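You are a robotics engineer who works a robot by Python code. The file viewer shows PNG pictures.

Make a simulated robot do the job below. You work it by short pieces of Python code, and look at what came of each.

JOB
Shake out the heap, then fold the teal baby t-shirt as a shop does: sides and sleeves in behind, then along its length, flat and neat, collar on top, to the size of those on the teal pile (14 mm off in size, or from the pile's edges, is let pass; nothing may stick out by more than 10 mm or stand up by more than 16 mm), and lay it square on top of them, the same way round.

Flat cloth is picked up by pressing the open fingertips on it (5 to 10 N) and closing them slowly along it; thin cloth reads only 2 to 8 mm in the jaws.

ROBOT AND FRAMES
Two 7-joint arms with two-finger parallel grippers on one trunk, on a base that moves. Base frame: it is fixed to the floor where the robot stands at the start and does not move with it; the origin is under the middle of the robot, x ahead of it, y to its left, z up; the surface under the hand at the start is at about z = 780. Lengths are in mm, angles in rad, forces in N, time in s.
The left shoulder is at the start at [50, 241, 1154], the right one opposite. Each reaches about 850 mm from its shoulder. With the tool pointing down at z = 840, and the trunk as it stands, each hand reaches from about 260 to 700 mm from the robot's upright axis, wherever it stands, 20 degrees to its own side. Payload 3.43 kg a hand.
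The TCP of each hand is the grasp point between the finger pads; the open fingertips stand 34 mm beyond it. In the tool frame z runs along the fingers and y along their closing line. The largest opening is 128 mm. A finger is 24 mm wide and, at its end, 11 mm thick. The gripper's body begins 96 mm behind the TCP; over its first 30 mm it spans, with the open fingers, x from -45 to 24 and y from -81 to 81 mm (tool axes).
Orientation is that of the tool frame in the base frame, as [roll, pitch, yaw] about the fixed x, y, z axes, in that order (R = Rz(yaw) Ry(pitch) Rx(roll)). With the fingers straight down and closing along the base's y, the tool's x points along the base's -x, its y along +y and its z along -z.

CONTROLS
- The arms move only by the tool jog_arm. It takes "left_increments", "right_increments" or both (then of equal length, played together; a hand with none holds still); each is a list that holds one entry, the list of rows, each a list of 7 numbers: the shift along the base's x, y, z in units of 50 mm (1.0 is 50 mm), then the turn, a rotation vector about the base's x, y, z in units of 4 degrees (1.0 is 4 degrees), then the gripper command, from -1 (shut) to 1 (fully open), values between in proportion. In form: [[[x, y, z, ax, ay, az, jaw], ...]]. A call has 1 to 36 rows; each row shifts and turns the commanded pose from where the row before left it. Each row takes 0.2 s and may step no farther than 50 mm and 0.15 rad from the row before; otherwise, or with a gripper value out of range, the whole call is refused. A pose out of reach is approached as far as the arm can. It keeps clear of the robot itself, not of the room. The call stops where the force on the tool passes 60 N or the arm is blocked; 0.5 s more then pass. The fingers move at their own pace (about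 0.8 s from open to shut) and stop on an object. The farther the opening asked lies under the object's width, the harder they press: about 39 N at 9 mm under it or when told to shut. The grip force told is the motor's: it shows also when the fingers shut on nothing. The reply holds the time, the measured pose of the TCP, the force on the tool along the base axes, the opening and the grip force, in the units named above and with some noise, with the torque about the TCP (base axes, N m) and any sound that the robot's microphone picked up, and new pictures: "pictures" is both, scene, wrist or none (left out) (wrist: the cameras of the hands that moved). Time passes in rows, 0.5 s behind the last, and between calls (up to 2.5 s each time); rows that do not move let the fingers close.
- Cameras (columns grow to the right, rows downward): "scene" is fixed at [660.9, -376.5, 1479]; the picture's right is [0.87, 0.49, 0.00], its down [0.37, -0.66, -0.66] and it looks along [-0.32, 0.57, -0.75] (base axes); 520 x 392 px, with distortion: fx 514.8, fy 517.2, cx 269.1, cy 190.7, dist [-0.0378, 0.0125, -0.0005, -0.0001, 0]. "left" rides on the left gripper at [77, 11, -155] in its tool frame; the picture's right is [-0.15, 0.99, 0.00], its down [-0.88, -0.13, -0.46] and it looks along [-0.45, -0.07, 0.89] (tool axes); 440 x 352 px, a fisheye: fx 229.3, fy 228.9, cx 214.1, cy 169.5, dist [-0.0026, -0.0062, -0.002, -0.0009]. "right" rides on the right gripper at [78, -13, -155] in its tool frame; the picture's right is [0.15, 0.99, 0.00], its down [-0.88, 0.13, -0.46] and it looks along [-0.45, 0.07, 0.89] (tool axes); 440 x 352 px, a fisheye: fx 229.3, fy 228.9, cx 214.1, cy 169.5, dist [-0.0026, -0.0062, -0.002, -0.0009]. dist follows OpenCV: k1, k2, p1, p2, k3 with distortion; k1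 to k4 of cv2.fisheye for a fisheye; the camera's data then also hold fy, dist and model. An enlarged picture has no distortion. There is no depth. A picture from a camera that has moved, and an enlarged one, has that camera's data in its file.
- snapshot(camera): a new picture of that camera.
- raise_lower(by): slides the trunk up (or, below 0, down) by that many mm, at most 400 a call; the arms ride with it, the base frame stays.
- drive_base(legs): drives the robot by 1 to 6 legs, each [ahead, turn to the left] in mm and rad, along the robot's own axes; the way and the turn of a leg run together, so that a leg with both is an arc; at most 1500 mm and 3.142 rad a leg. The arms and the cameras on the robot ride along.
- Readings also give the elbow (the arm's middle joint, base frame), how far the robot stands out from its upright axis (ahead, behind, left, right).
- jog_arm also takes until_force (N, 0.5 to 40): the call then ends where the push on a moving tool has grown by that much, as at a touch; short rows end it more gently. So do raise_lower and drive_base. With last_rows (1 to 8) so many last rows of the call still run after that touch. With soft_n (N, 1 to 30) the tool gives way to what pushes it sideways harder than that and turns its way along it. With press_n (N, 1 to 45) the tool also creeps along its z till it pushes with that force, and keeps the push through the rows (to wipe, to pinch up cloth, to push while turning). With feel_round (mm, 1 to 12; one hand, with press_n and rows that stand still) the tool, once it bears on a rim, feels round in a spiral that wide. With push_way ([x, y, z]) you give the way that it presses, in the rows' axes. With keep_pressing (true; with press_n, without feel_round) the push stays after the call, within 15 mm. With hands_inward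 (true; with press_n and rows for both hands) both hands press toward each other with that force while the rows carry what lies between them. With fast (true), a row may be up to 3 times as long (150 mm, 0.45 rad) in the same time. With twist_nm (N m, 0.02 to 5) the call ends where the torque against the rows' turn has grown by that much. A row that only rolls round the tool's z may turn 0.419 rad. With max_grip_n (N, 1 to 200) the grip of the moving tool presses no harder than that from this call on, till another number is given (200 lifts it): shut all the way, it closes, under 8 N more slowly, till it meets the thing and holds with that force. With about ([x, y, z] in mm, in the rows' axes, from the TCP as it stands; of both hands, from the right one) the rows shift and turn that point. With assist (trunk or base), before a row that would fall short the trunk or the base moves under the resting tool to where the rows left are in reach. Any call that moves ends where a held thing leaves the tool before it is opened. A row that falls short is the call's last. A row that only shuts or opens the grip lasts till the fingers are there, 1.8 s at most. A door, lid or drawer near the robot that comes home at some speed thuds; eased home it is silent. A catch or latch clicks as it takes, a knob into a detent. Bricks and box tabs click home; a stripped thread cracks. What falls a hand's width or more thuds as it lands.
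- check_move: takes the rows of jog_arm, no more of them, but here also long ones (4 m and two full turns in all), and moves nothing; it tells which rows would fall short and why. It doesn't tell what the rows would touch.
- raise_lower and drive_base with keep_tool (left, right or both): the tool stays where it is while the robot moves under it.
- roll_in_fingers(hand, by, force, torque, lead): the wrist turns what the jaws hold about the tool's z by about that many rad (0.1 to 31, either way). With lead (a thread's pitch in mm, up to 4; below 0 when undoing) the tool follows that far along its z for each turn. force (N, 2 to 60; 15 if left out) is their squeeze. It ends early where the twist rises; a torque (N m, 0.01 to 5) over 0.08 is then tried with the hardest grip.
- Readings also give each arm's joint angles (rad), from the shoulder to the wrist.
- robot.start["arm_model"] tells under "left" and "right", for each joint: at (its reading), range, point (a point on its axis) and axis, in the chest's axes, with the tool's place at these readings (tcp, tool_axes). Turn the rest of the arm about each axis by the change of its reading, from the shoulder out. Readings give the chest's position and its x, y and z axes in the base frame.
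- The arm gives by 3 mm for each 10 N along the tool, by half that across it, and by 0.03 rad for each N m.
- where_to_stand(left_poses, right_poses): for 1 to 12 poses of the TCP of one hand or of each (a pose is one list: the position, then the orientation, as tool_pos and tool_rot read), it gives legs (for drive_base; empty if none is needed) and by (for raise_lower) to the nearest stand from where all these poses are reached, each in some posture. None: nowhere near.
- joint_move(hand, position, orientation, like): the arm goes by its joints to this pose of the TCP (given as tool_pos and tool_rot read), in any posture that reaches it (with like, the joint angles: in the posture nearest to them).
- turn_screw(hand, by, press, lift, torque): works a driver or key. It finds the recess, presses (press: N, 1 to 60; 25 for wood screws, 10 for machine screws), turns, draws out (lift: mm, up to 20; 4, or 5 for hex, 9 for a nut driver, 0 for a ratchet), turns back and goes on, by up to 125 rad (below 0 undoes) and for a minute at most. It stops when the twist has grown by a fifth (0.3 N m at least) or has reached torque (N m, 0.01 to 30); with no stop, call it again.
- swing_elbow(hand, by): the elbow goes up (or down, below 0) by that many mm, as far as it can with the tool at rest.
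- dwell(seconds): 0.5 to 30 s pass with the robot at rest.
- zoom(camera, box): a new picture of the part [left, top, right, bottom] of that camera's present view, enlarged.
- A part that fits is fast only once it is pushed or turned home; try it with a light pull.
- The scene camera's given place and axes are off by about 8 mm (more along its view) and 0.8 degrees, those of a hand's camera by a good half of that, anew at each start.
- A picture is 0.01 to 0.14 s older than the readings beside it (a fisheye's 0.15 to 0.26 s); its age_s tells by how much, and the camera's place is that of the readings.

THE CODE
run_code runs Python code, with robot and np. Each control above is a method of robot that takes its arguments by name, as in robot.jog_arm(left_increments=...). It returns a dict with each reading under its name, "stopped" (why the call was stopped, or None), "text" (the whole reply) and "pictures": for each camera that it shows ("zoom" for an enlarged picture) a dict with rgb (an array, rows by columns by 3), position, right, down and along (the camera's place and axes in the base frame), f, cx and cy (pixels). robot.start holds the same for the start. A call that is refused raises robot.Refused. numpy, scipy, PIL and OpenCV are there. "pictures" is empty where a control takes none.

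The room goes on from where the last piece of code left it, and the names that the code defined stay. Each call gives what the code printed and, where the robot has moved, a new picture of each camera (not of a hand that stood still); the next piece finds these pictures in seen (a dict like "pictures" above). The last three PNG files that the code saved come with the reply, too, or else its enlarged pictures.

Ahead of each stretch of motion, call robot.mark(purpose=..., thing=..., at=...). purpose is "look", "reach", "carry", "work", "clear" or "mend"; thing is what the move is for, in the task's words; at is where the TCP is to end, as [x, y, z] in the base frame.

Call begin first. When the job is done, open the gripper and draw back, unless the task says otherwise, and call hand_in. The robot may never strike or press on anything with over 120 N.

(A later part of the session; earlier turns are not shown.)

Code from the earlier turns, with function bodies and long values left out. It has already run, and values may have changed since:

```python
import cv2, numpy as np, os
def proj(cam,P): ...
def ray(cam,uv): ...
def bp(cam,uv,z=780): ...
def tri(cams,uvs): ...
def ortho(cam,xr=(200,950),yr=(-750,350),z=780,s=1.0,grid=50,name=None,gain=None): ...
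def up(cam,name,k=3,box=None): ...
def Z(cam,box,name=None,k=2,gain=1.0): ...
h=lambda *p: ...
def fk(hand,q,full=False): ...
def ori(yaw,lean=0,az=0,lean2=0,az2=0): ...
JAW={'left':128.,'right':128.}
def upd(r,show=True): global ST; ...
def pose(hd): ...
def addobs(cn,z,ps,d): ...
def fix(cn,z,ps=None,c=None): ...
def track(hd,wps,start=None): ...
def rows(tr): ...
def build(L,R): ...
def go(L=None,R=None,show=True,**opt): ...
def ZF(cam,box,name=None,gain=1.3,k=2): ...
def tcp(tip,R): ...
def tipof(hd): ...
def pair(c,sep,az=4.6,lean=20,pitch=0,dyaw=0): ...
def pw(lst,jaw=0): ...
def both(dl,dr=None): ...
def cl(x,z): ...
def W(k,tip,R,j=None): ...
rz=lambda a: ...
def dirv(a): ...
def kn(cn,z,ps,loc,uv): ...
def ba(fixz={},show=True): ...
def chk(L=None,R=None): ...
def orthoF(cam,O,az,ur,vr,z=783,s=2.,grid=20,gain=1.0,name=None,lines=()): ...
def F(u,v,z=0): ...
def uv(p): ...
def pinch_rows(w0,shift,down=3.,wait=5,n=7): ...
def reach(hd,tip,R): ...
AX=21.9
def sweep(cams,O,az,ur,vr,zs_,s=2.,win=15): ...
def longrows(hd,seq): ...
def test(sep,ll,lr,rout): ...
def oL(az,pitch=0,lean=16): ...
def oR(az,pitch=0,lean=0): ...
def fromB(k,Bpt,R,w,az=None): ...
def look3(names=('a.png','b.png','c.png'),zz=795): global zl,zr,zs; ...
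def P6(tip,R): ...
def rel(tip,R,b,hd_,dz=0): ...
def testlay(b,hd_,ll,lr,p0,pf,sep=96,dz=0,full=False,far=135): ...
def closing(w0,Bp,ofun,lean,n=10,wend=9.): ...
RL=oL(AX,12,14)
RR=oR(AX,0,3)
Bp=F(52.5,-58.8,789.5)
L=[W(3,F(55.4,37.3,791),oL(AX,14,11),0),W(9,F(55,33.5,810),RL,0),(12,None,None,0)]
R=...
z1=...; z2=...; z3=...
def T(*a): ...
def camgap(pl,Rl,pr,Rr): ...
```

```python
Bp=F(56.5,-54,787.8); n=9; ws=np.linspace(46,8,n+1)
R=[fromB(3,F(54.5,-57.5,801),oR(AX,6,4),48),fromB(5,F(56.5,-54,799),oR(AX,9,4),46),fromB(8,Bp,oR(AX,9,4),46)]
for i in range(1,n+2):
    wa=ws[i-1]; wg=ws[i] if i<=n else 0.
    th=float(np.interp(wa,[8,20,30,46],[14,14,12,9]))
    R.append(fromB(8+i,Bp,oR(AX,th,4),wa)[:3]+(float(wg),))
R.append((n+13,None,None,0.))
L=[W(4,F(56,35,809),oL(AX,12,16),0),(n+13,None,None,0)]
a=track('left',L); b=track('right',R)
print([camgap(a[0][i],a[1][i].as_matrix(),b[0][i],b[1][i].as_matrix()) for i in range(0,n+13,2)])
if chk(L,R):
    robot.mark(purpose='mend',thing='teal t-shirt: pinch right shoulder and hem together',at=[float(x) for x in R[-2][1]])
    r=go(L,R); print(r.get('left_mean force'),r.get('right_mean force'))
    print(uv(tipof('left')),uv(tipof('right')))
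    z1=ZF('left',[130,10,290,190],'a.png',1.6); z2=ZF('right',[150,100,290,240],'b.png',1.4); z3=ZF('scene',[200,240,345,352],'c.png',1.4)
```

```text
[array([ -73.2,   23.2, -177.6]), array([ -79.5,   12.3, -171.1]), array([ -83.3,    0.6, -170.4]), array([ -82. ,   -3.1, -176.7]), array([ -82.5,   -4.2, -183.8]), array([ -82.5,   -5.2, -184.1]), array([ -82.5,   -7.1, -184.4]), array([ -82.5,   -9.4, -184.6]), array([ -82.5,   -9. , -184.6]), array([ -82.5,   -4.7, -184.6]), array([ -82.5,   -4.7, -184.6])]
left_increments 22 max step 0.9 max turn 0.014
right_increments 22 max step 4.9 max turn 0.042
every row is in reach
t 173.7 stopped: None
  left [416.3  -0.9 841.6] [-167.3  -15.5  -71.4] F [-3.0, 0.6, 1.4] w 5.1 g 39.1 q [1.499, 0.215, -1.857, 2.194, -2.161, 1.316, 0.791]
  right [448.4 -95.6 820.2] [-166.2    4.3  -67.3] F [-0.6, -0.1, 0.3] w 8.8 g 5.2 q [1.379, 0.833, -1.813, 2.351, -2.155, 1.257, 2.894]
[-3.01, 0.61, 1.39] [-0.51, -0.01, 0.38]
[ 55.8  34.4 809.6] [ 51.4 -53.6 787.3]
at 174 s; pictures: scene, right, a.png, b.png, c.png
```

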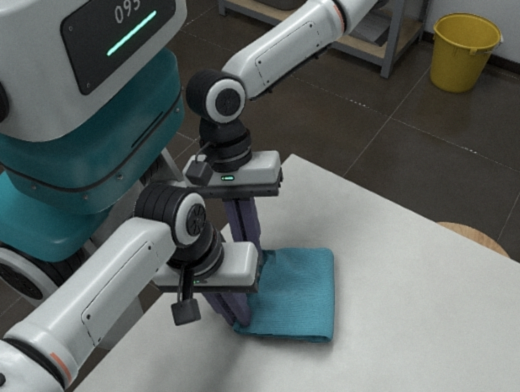

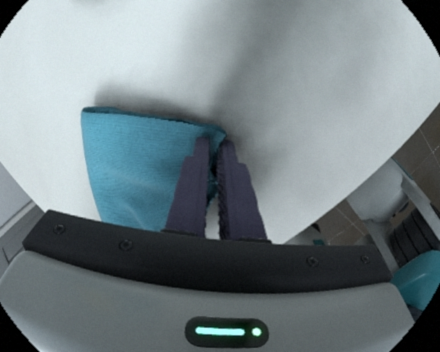

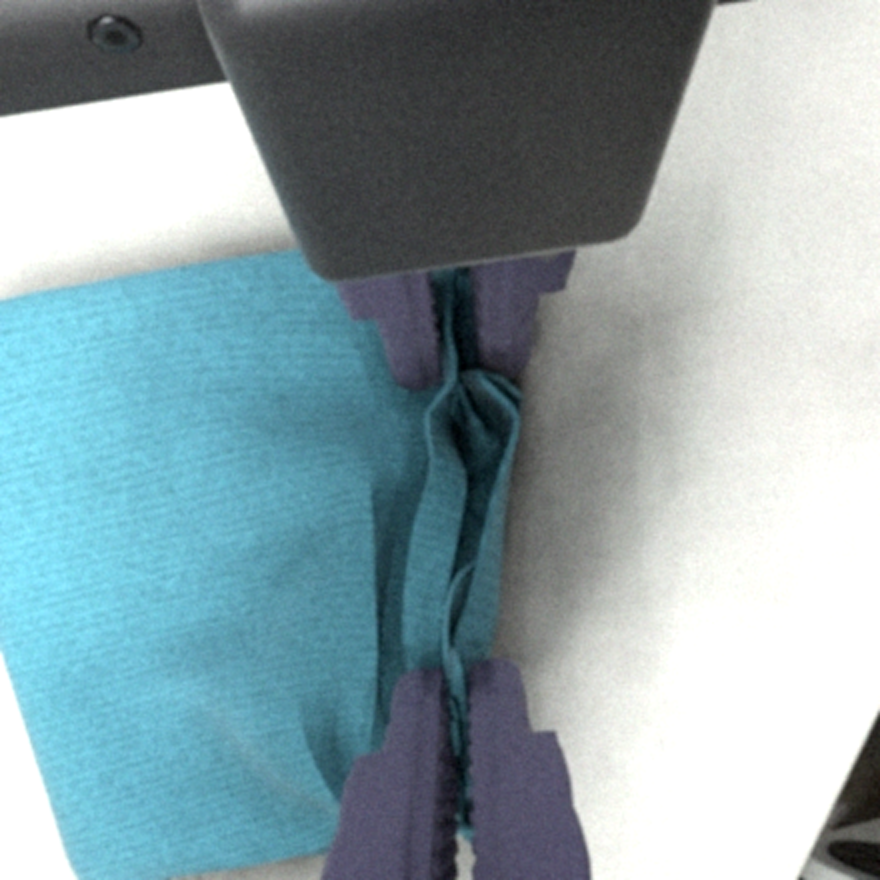

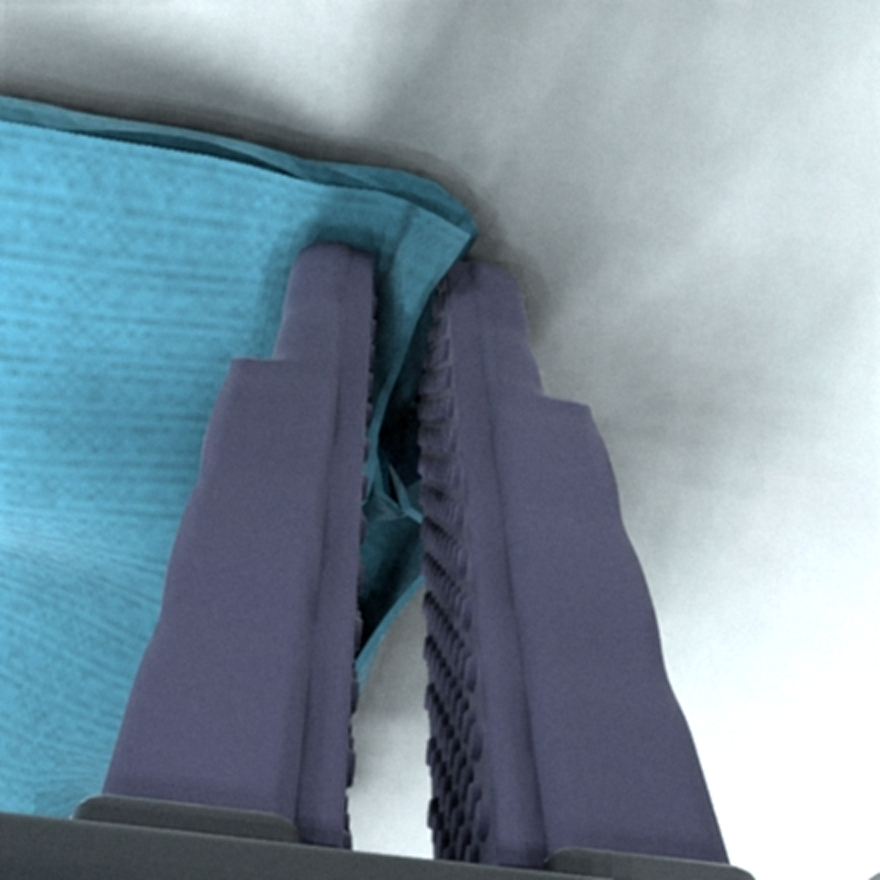

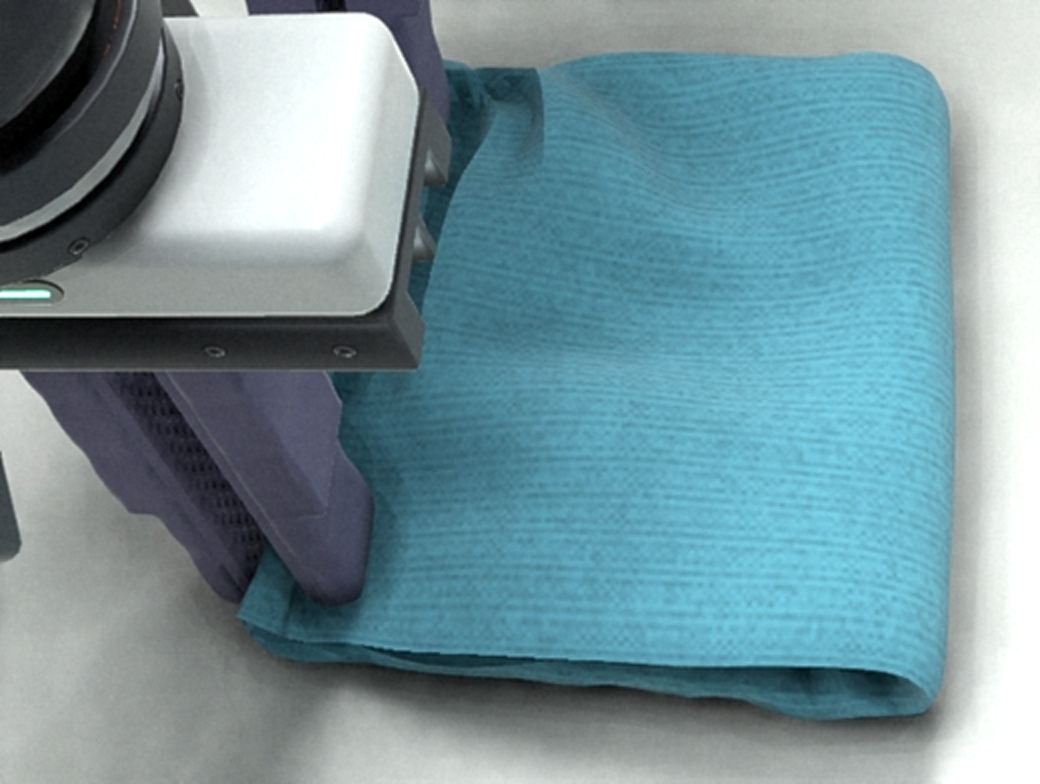

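```python
z1=ZF('left',[180,55,255,125],'a.png',1.9); z2=ZF('right',[180,115,255,215],'b.png',1.7); z3=ZF('scene',[215,300,275,345],'c.png',1.6)
```

```text
at 174 s; pictures: a.png, b.png, c.png
```

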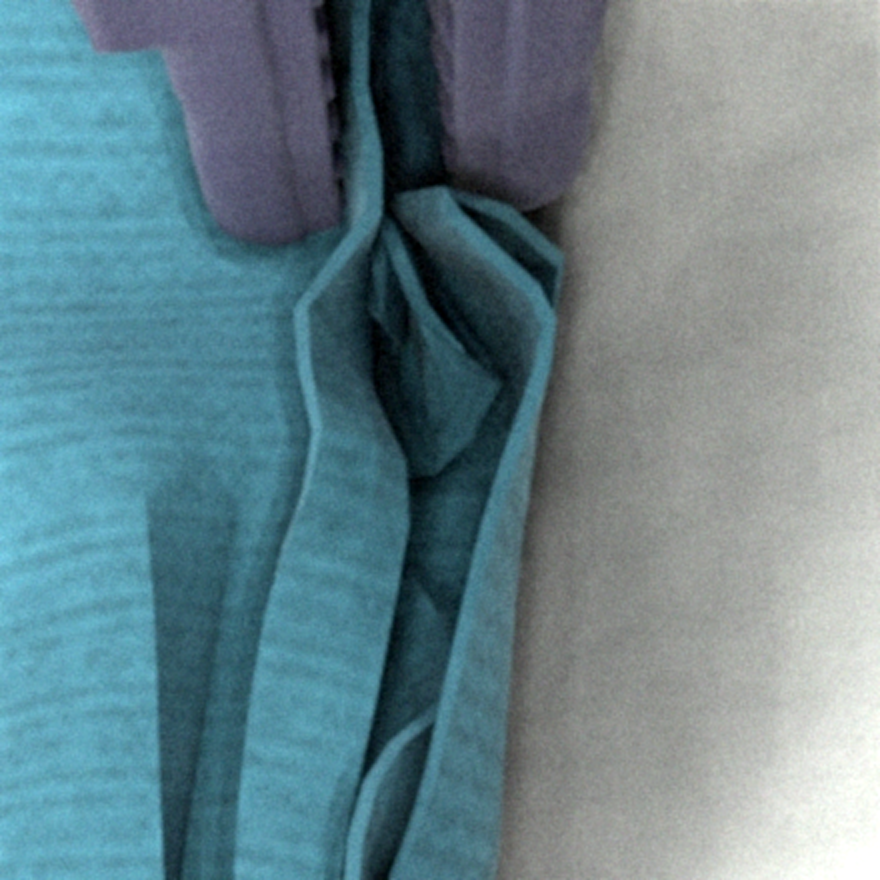

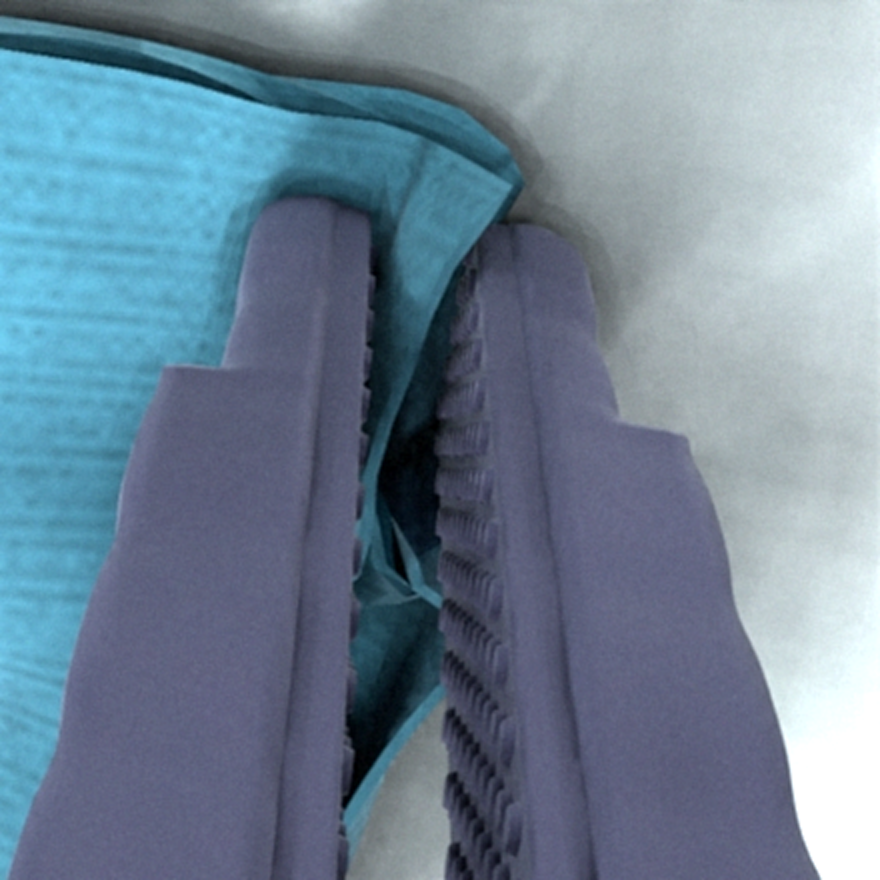

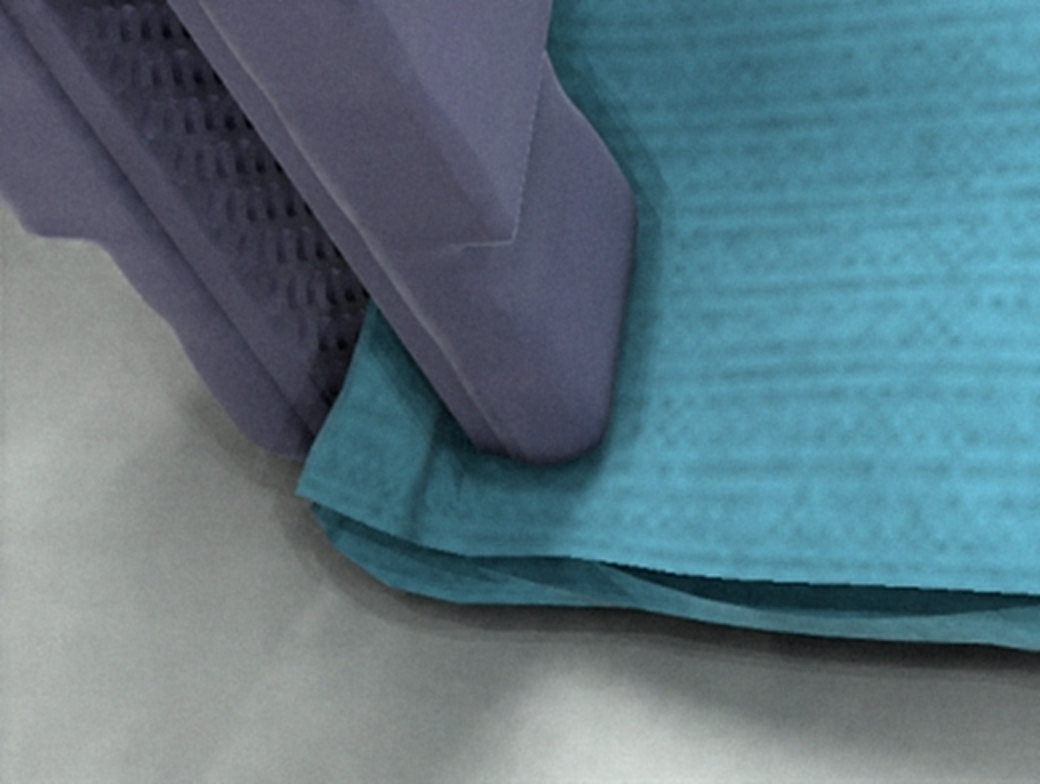

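```python
robot.mark(purpose='reach',thing='teal t-shirt: shut the right pinch',at=[448.,-96.,820.])
r=go(None,[W(1,F(52,-53.8,786),oR(AX,14,4),0),(5,None,None,0)])
if r['right_grip_force']>30:
    L=[W(7,F(60,37,825),oL(AX,14,15),0),(9,None,None,0)]; R=[W(7,F(57,-54,826),oR(AX,14,4),0),(9,None,None,0)]
    if chk(L,R):
        robot.mark(purpose='carry',thing='folded teal t-shirt',at=[float(x) for x in R[0][1]])
        r=go(L,R)
z1=ZF('left',[140,20,280,190],'a.png',1.7); z2=ZF('right',[160,95,270,215],'b.png',1.5); z3=ZF('scene',[200,240,345,352],'c.png',1.4)
```

```text
t 174.8 stopped: None
  left [416.3  -0.9 841.6] [-167.3  -15.5  -71.4] F [-3.3, 0.9, 1.4] w 5.1 g 39.1 q [1.497, 0.215, -1.857, 2.194, -2.161, 1.316, 0.791]
  right [449.4 -95.2 819.5] [-165.9    3.7  -67.3] F [-0.3, 0.3, 1.9] w 8.8 g 5.2 q [1.377, 0.822, -1.815, 2.351, -2.168, 1.267, 2.902]
at 175 s; pictures: scene, a.png, b.png, c.png
```

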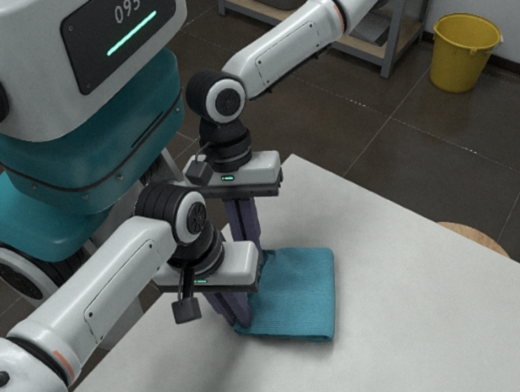

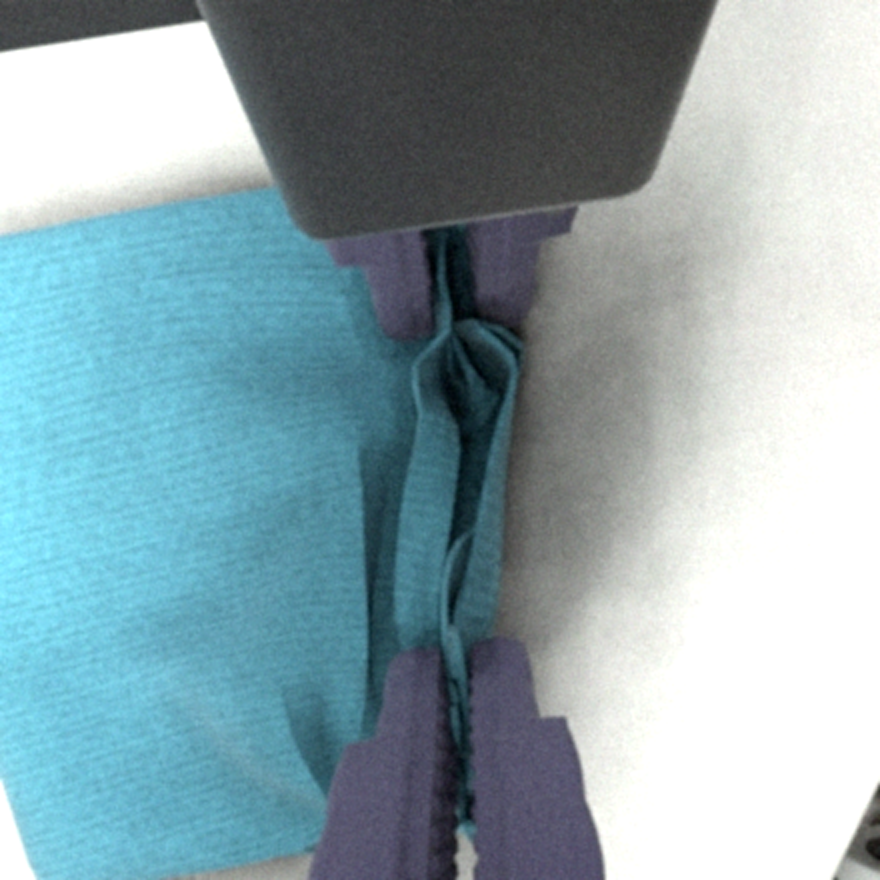

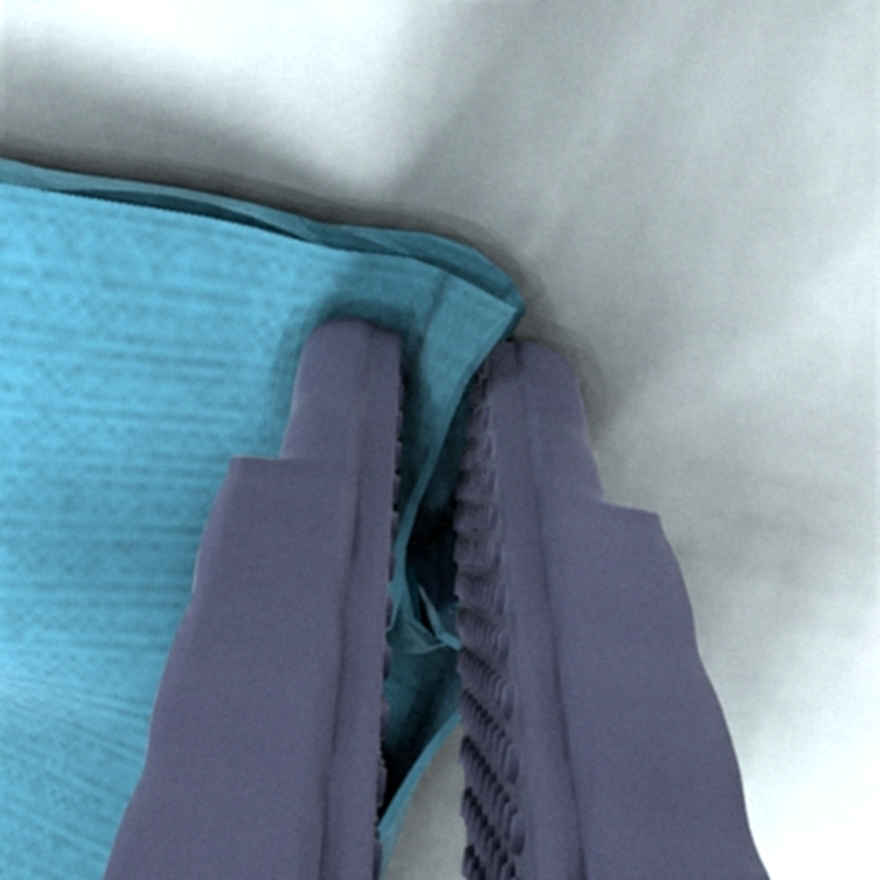

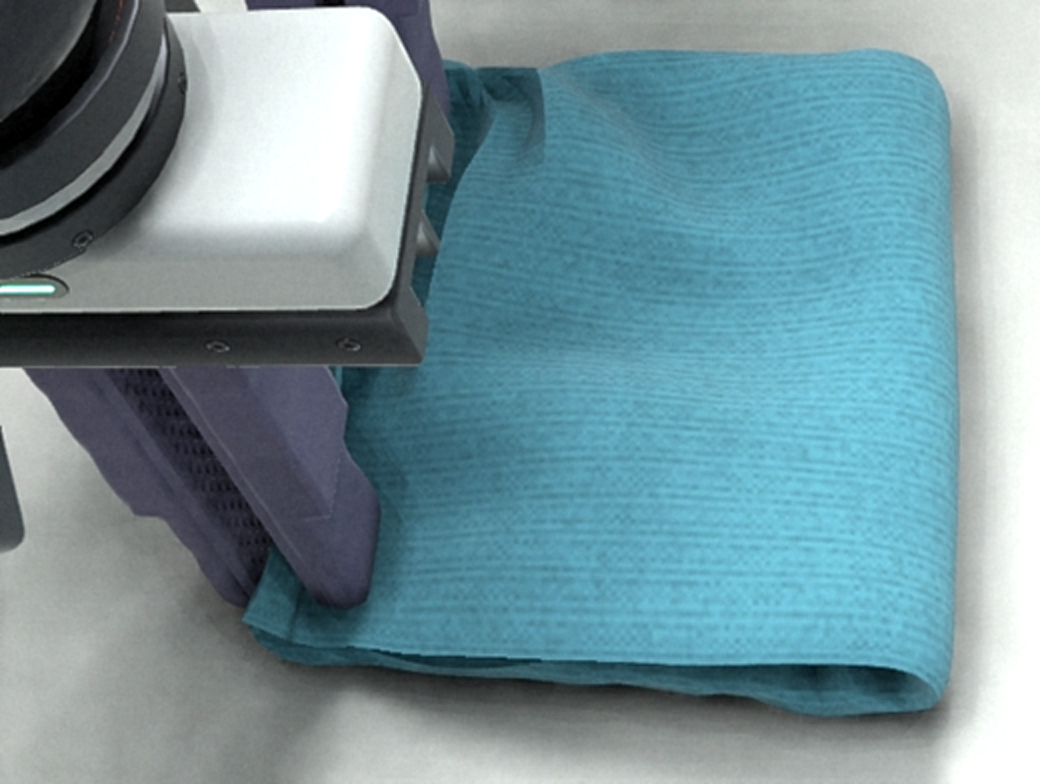

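```python
robot.mark(purpose='reach',thing='teal t-shirt: shut the right pinch',at=[449.,-95.,820.])
r=robot.jog_arm(right_increments=[[[0,0,0,0,0,0,3.5/64-1],[0,0,0,0,0,0,-1],[0,0,0,0,0,0,-1]]]); upd(r); JAW['right']=0
print(r['text'][:300])
z1=ZF('left',[180,55,255,125],'a.png',1.9); z2=ZF('right',[180,115,255,215],'b.png',1.7)
```

```text
t 176.9 stopped: None
  left [416.4  -0.9 841.5] [-167.4  -15.5  -71.3] F [-3.6, 0.9, 1.4] w 5.1 g 38.4 q [1.499, 0.215, -1.857, 2.194, -2.161, 1.316, 0.791]
  right [449.6 -94.8 821.8] [-165.6    3.8  -67.2] F [2.1, 0.4, 0.7] w 4.4 g 38.9 q [1.377, 0.826, -1.812, 2.358, -2.171, 1.271, 2.904]
t: 176.9
left_tool_pos: [416.4, -0.9, 841.5]
left_tool_rot: [-2.922, -0.271, -1.244]
left_wrist_force: [-3.6, 0.9, 1.4]
left_mean force: [-3.59, 1.13, 1.37]
left_moment: [0.2, -0.13, 0.85]
left_gripper_width: 5.1
left_grip_force: 38.4
left_joint angles: [1.499, 0.215, -1.857, 2.194, -2.161, 1.316, 0
at 177 s; pictures: scene, right, a.png, b.png
```

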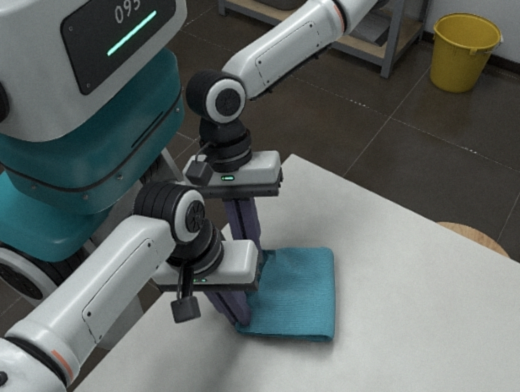

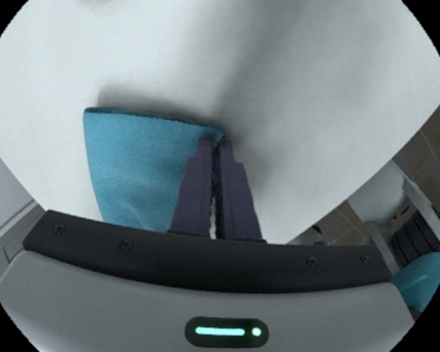

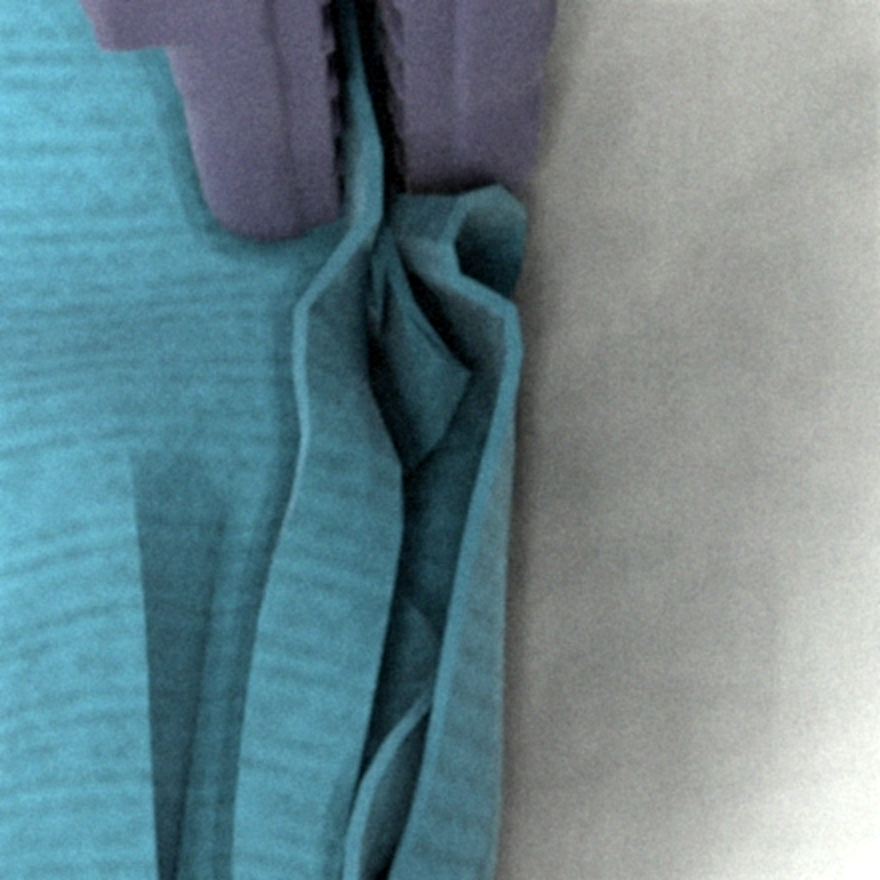

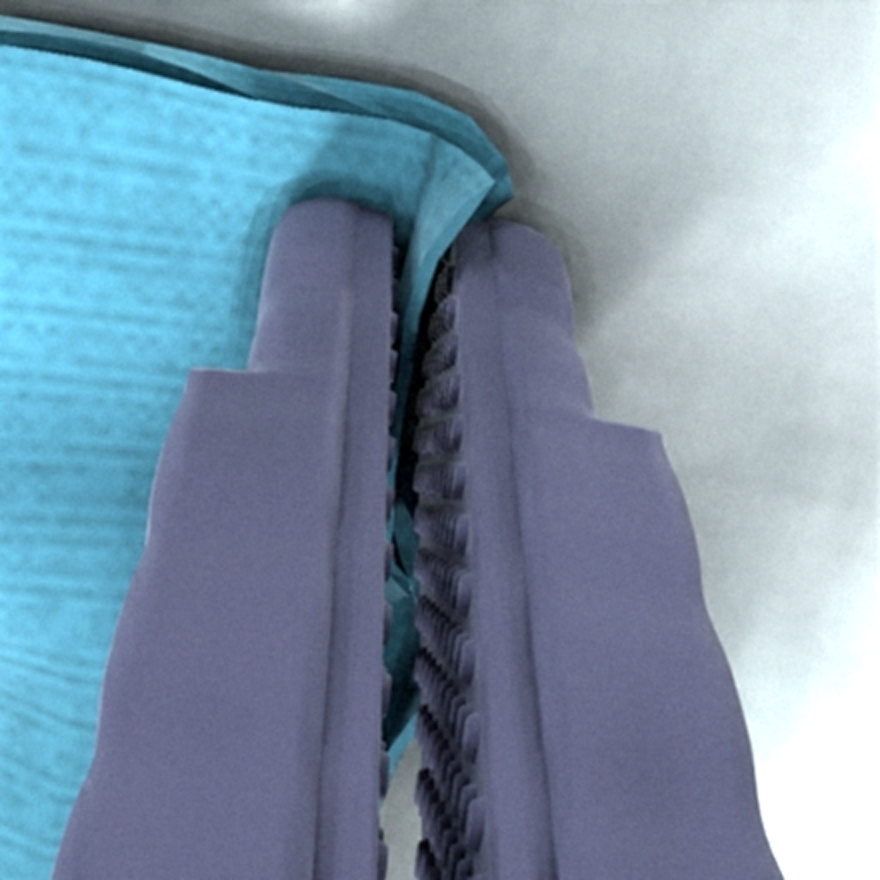

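```python
L=[W(7,F(60,37,825),oL(AX,14,15),0)]; R=[W(7,F(57,-54,828),oR(AX,14,4),0)]
if chk(L,R):
    robot.mark(purpose='carry',thing='folded teal t-shirt',at=[float(x) for x in R[0][1]])
    r=go(L,R)
z1=ZF('left',[160,40,270,170],'a.png',1.8); z2=ZF('right',[160,95,270,215],'b.png',1.5); z3=ZF('scene',[200,240,345,352],'c.png',1.4)
```

```text
left_increments 7 max step 3.4 max turn 0.008
right_increments 7 max step 8.4 max turn 0.002
every row is in reach
t 178.7 stopped: None
  left [418.1   2.3 856.4] [-165.5  -14.9  -71.8] F [-3.8, -0.3, 2.1] w 5.1 g 39.5 q [1.531, 0.206, -1.834, 2.217, -2.135, 1.36, 0.799]
  right [453.3 -94.7 857.3] [-166.6    3.7  -67.2] F [2.7, 1.0, -4.1] w 4.2 g 38.6 q [1.45, 0.833, -1.735, 2.377, -2.019, 1.326, 2.871]
at 181 s; pictures: scene, right, left, a.png, b.png, c.png
```

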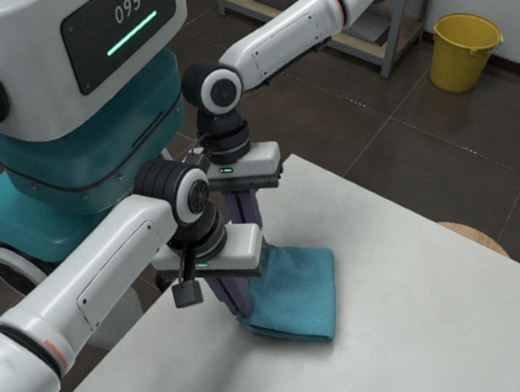

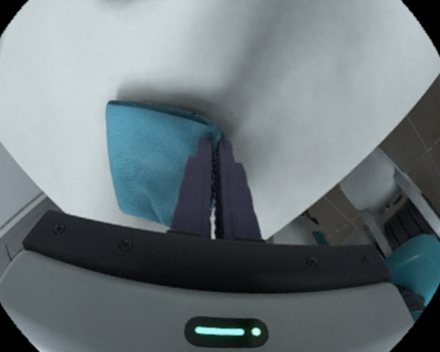

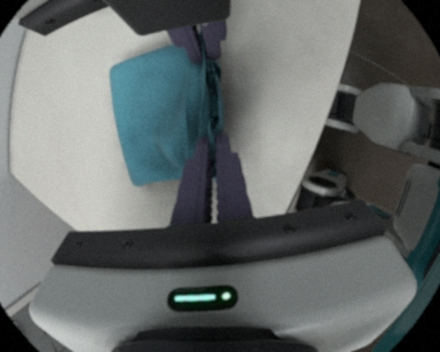

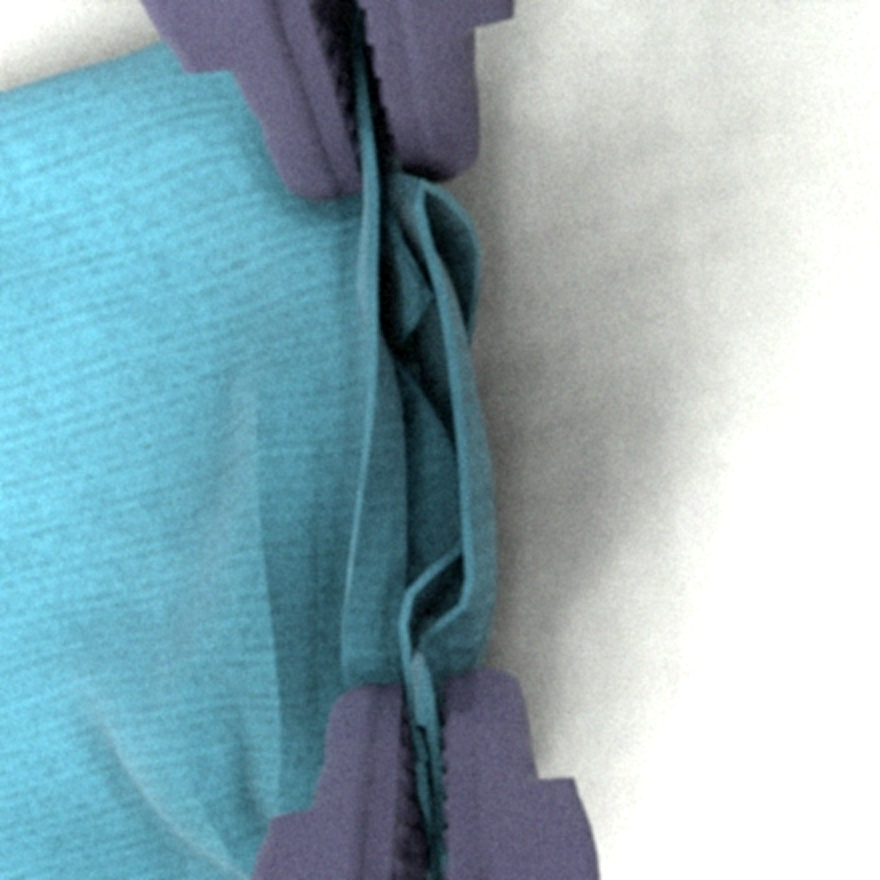

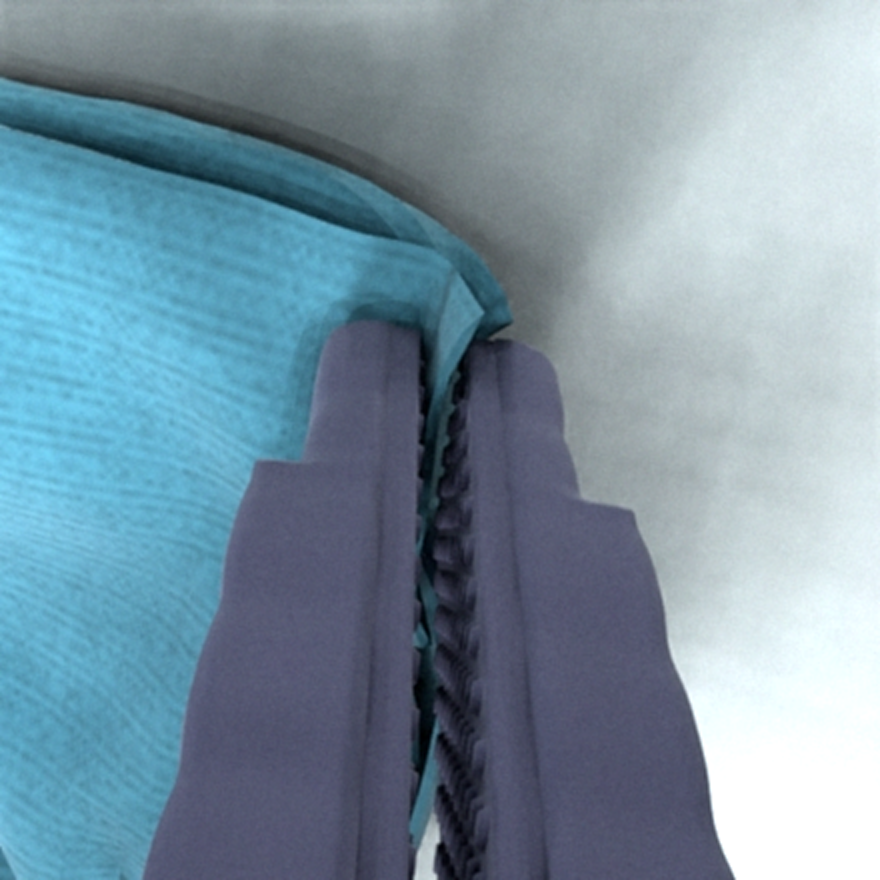

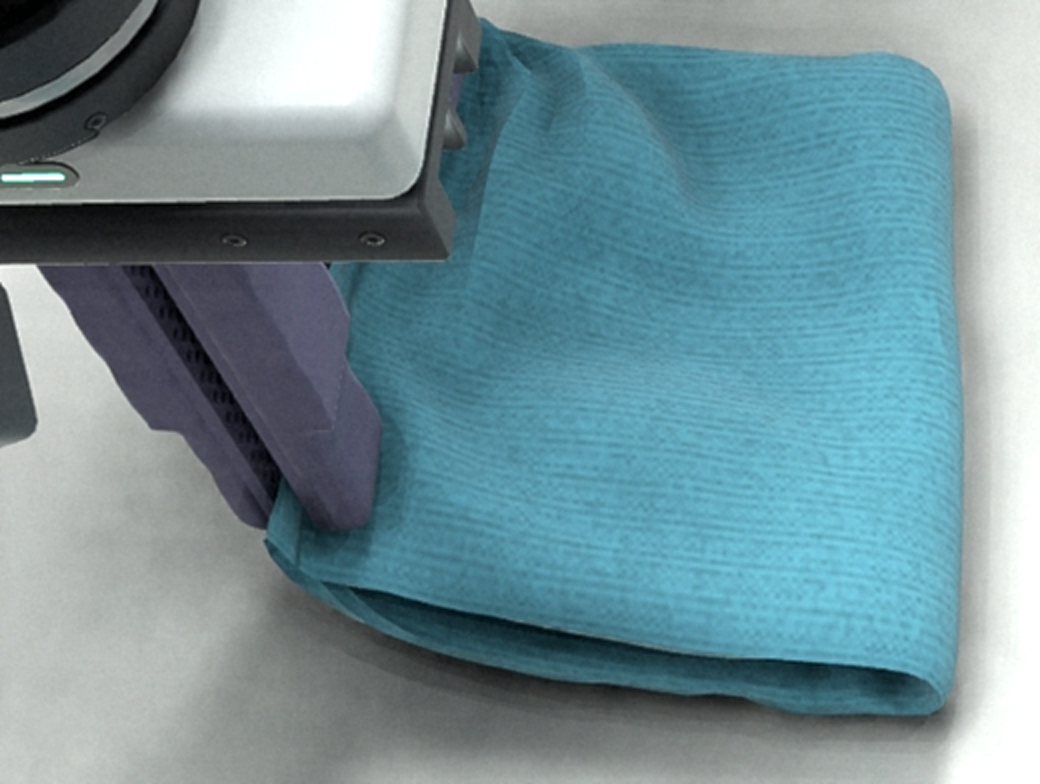

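```python
def PP(k,c,az,p,dz=0.,da=0.,sep=91.,ll=15,lr=4,j=0):
    e=dirv(az+90); o=np.array([0,0,dz/2])+dirv(az)*da/2; c=np.array(c,float)
    return W(k,c+e*sep/2-o,oL(az,p,ll),j),W(k,c-e*sep/2+o,oR(az,p,lr),j)
def LR(lst): return [x[0] for x in lst],[x[1] for x in lst]
def gaps(L,R):
    a=track('left',L); b=track('right',R)
    return np.array([camgap(a[0][i],a[1][i].as_matrix(),b[0][i],b[1][i].as_matrix()) for i in range(len(a[0]))])
L,R=LR([PP(4,F(78,-8.5,860),AX,13,4,-5),PP(8,F(115,-8.5,900),AX+2,8,10,-3),PP(12,F(150,-20,945),AX+12,0,14,0),
        PP(18,(555,-55,975),55,-15,14),PP(25,(572,-95,985),78,-28,14)])
print(gaps(L,R)[::4])
ok=chk(L,R)
```

```text
[[ -80.9    9.6 -163. ]
 [ -79.2    7.  -158.4]
 [ -78.8    9.4 -153.1]
 [ -78.5   11.  -149.5]
 [ -79.9    8.3 -149.5]
 [ -77.6    6.2 -151.1]
 [ -78.4    4.6 -151.2]]
left_increments 25 max step 15.2 max turn 0.087
right_increments 25 max step 19.4 max turn 0.087
every row is in reach
at 181 s; pictures: scene
```

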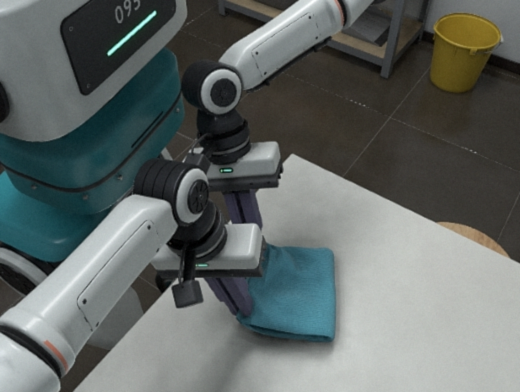

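```python
L,R=LR([PP(4,F(78,-8.5,860),AX,13,4,-5),PP(8,F(115,-8.5,900),AX+2,8,10,-3),PP(12,F(150,-20,945),AX+12,0,14,0)])
if chk(L,R):
    robot.mark(purpose='carry',thing='folded teal t-shirt',at=[float(x) for x in R[-1][1]])
    r=go(L,R)
    z1=ZF('left',[160,40,270,170],'a.png',1.8); z2=ZF('right',[150,60,290,215],'b.png',1.5); z3=ZF('scene',[230,230,400,360],'c.png',1.4)
```

```text
left_increments 12 max step 17.6 max turn 0.075
right_increments 12 max step 22.8 max turn 0.075
every row is in reach
t 184.2 stopped: None
  left [503.9  23.  971. ] [-179.9  -14.8  -56.6] F [-2.7, 1.7, 2.6] w 4.8 g 39.0 q [1.674, 0.372, -1.536, 1.913, -1.574, 1.377, 0.476]
  right [560.  -62.  985.3] [-179.7    4.3  -56. ] F [1.0, 0.7, -4.9] w 4.0 g 38.3 q [1.691, 0.559, -1.52, 1.717, -1.398, 1.618, 2.236]
at 185 s; pictures: scene, right, left, a.png, b.png, c.png
```

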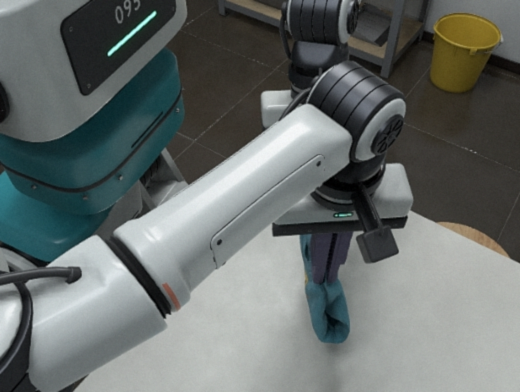

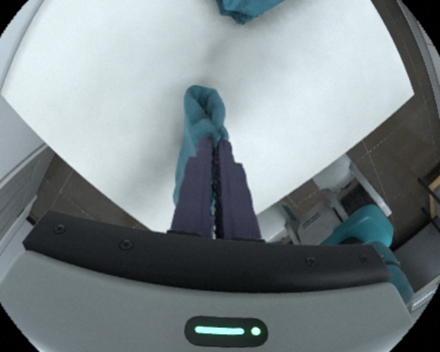

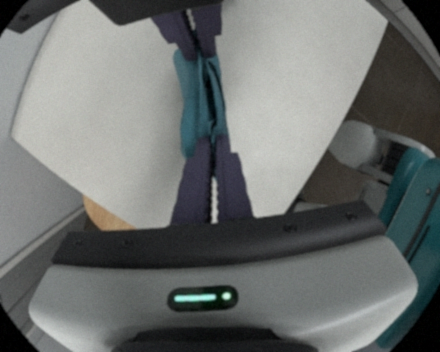

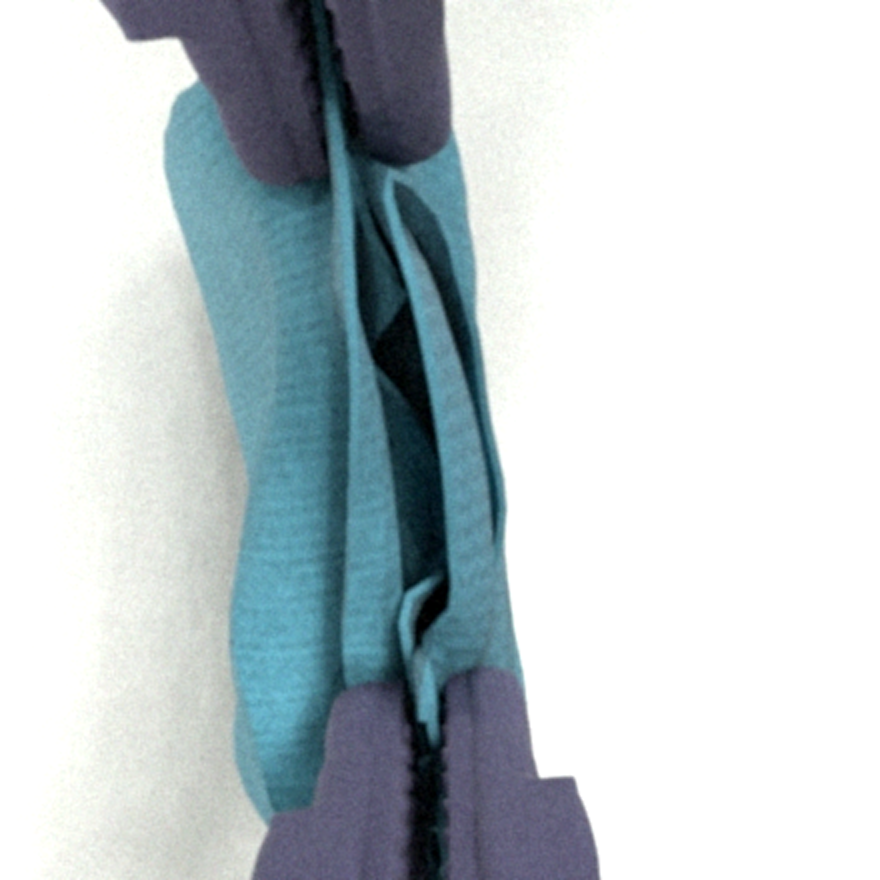

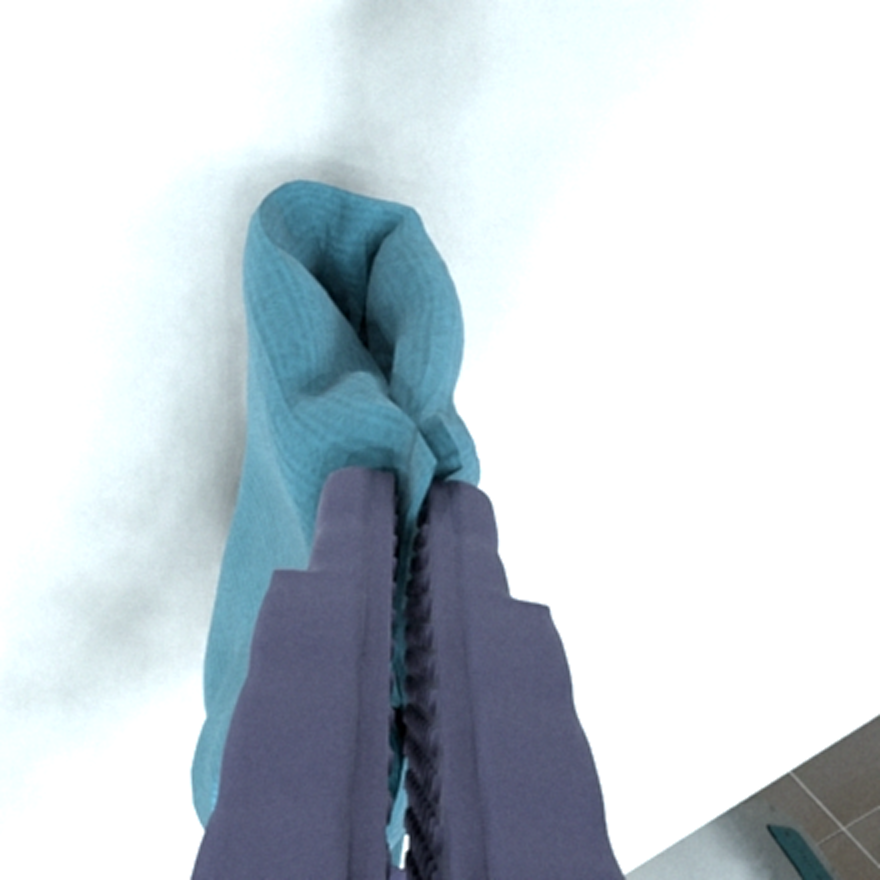

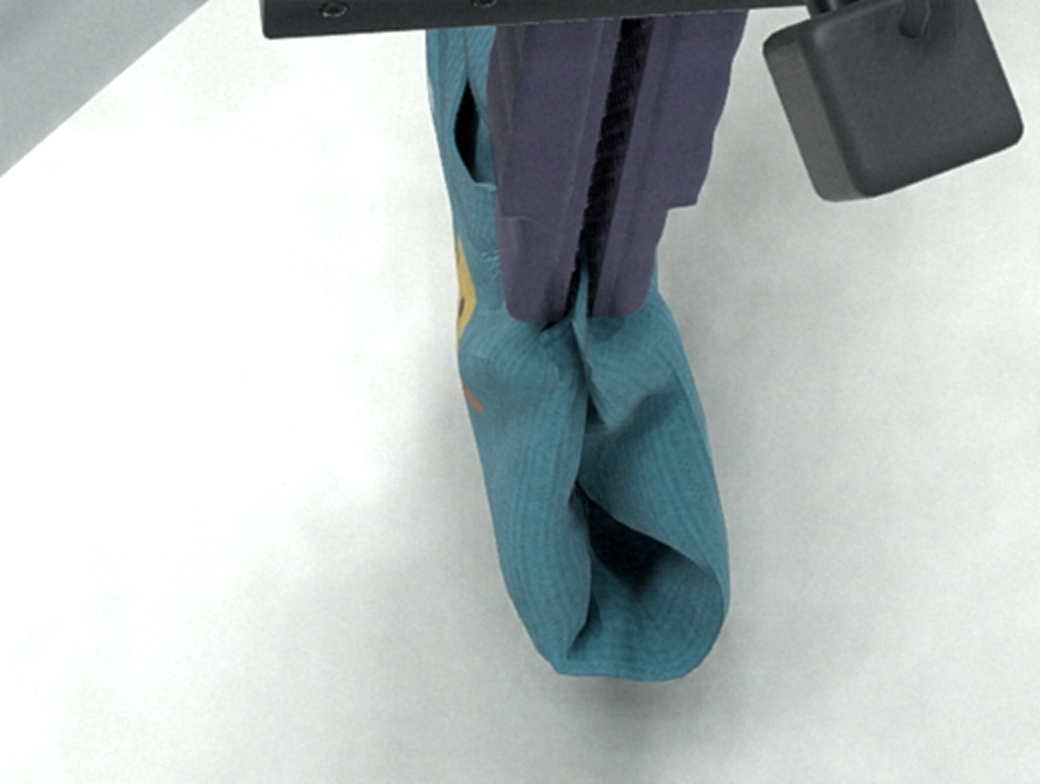

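```python
print('front corner',T((z2,(412,208)),(z3,(555,672))),'loop',T((z2,(340,190)),(z3,(630,679))),uv(tipof('right')))
L,R=LR([PP(6,(555,-55,975),55,-15,14),PP(13,(572,-95,985),78,-28,14)])
print(gaps(L,R)[::4])
if chk(L,R):
    robot.mark(purpose='carry',thing='folded teal t-shirt',at=[float(x) for x in R[-1][1]])
    r=go(L,R)
    z1=ZF('left',[140,20,320,200],'a.png',1.6); z2=ZF('right',[130,20,310,215],'b.png',1.3); z3=ZF('scene',[230,230,440,392],'c.png',1.3)
```

```text
front corner (array([169.6, -91.7, 823. ]), array([0.4, 0.4])) loop (array([187.4, -88. , 816.3]), array([0.9, 0.9])) [159.1 -64.1 951.4]
[[ -78.5    9.7 -149.8]
 [ -78.2    8.7 -150. ]
 [ -77.6    6.3 -151.1]
 [ -78.4    4.6 -151.2]]
left_increments 13 max step 11.2 max turn 0.101
right_increments 13 max step 11.6 max turn 0.1
every row is in reach
t 188.2 stopped: None
  left [ 522.1  -68.2 1007.5] [151.  -13.2  -4.6] F [-3.9, 1.4, 3.5] w 4.8 g 39.7 q [1.632, 0.283, -1.468, 1.808, -1.592, 1.133, 1.321]
  right [ 622.6  -89.5 1022.5] [152.    3.1 -14. ] F [0.2, 2.5, -6.7] w 3.7 g 39.1 q [1.958, 0.07, -2.046, 1.028, -1.161, 1.89, 1.126]
at 189 s; pictures: scene, right, left, a.png, b.png, c.png
```

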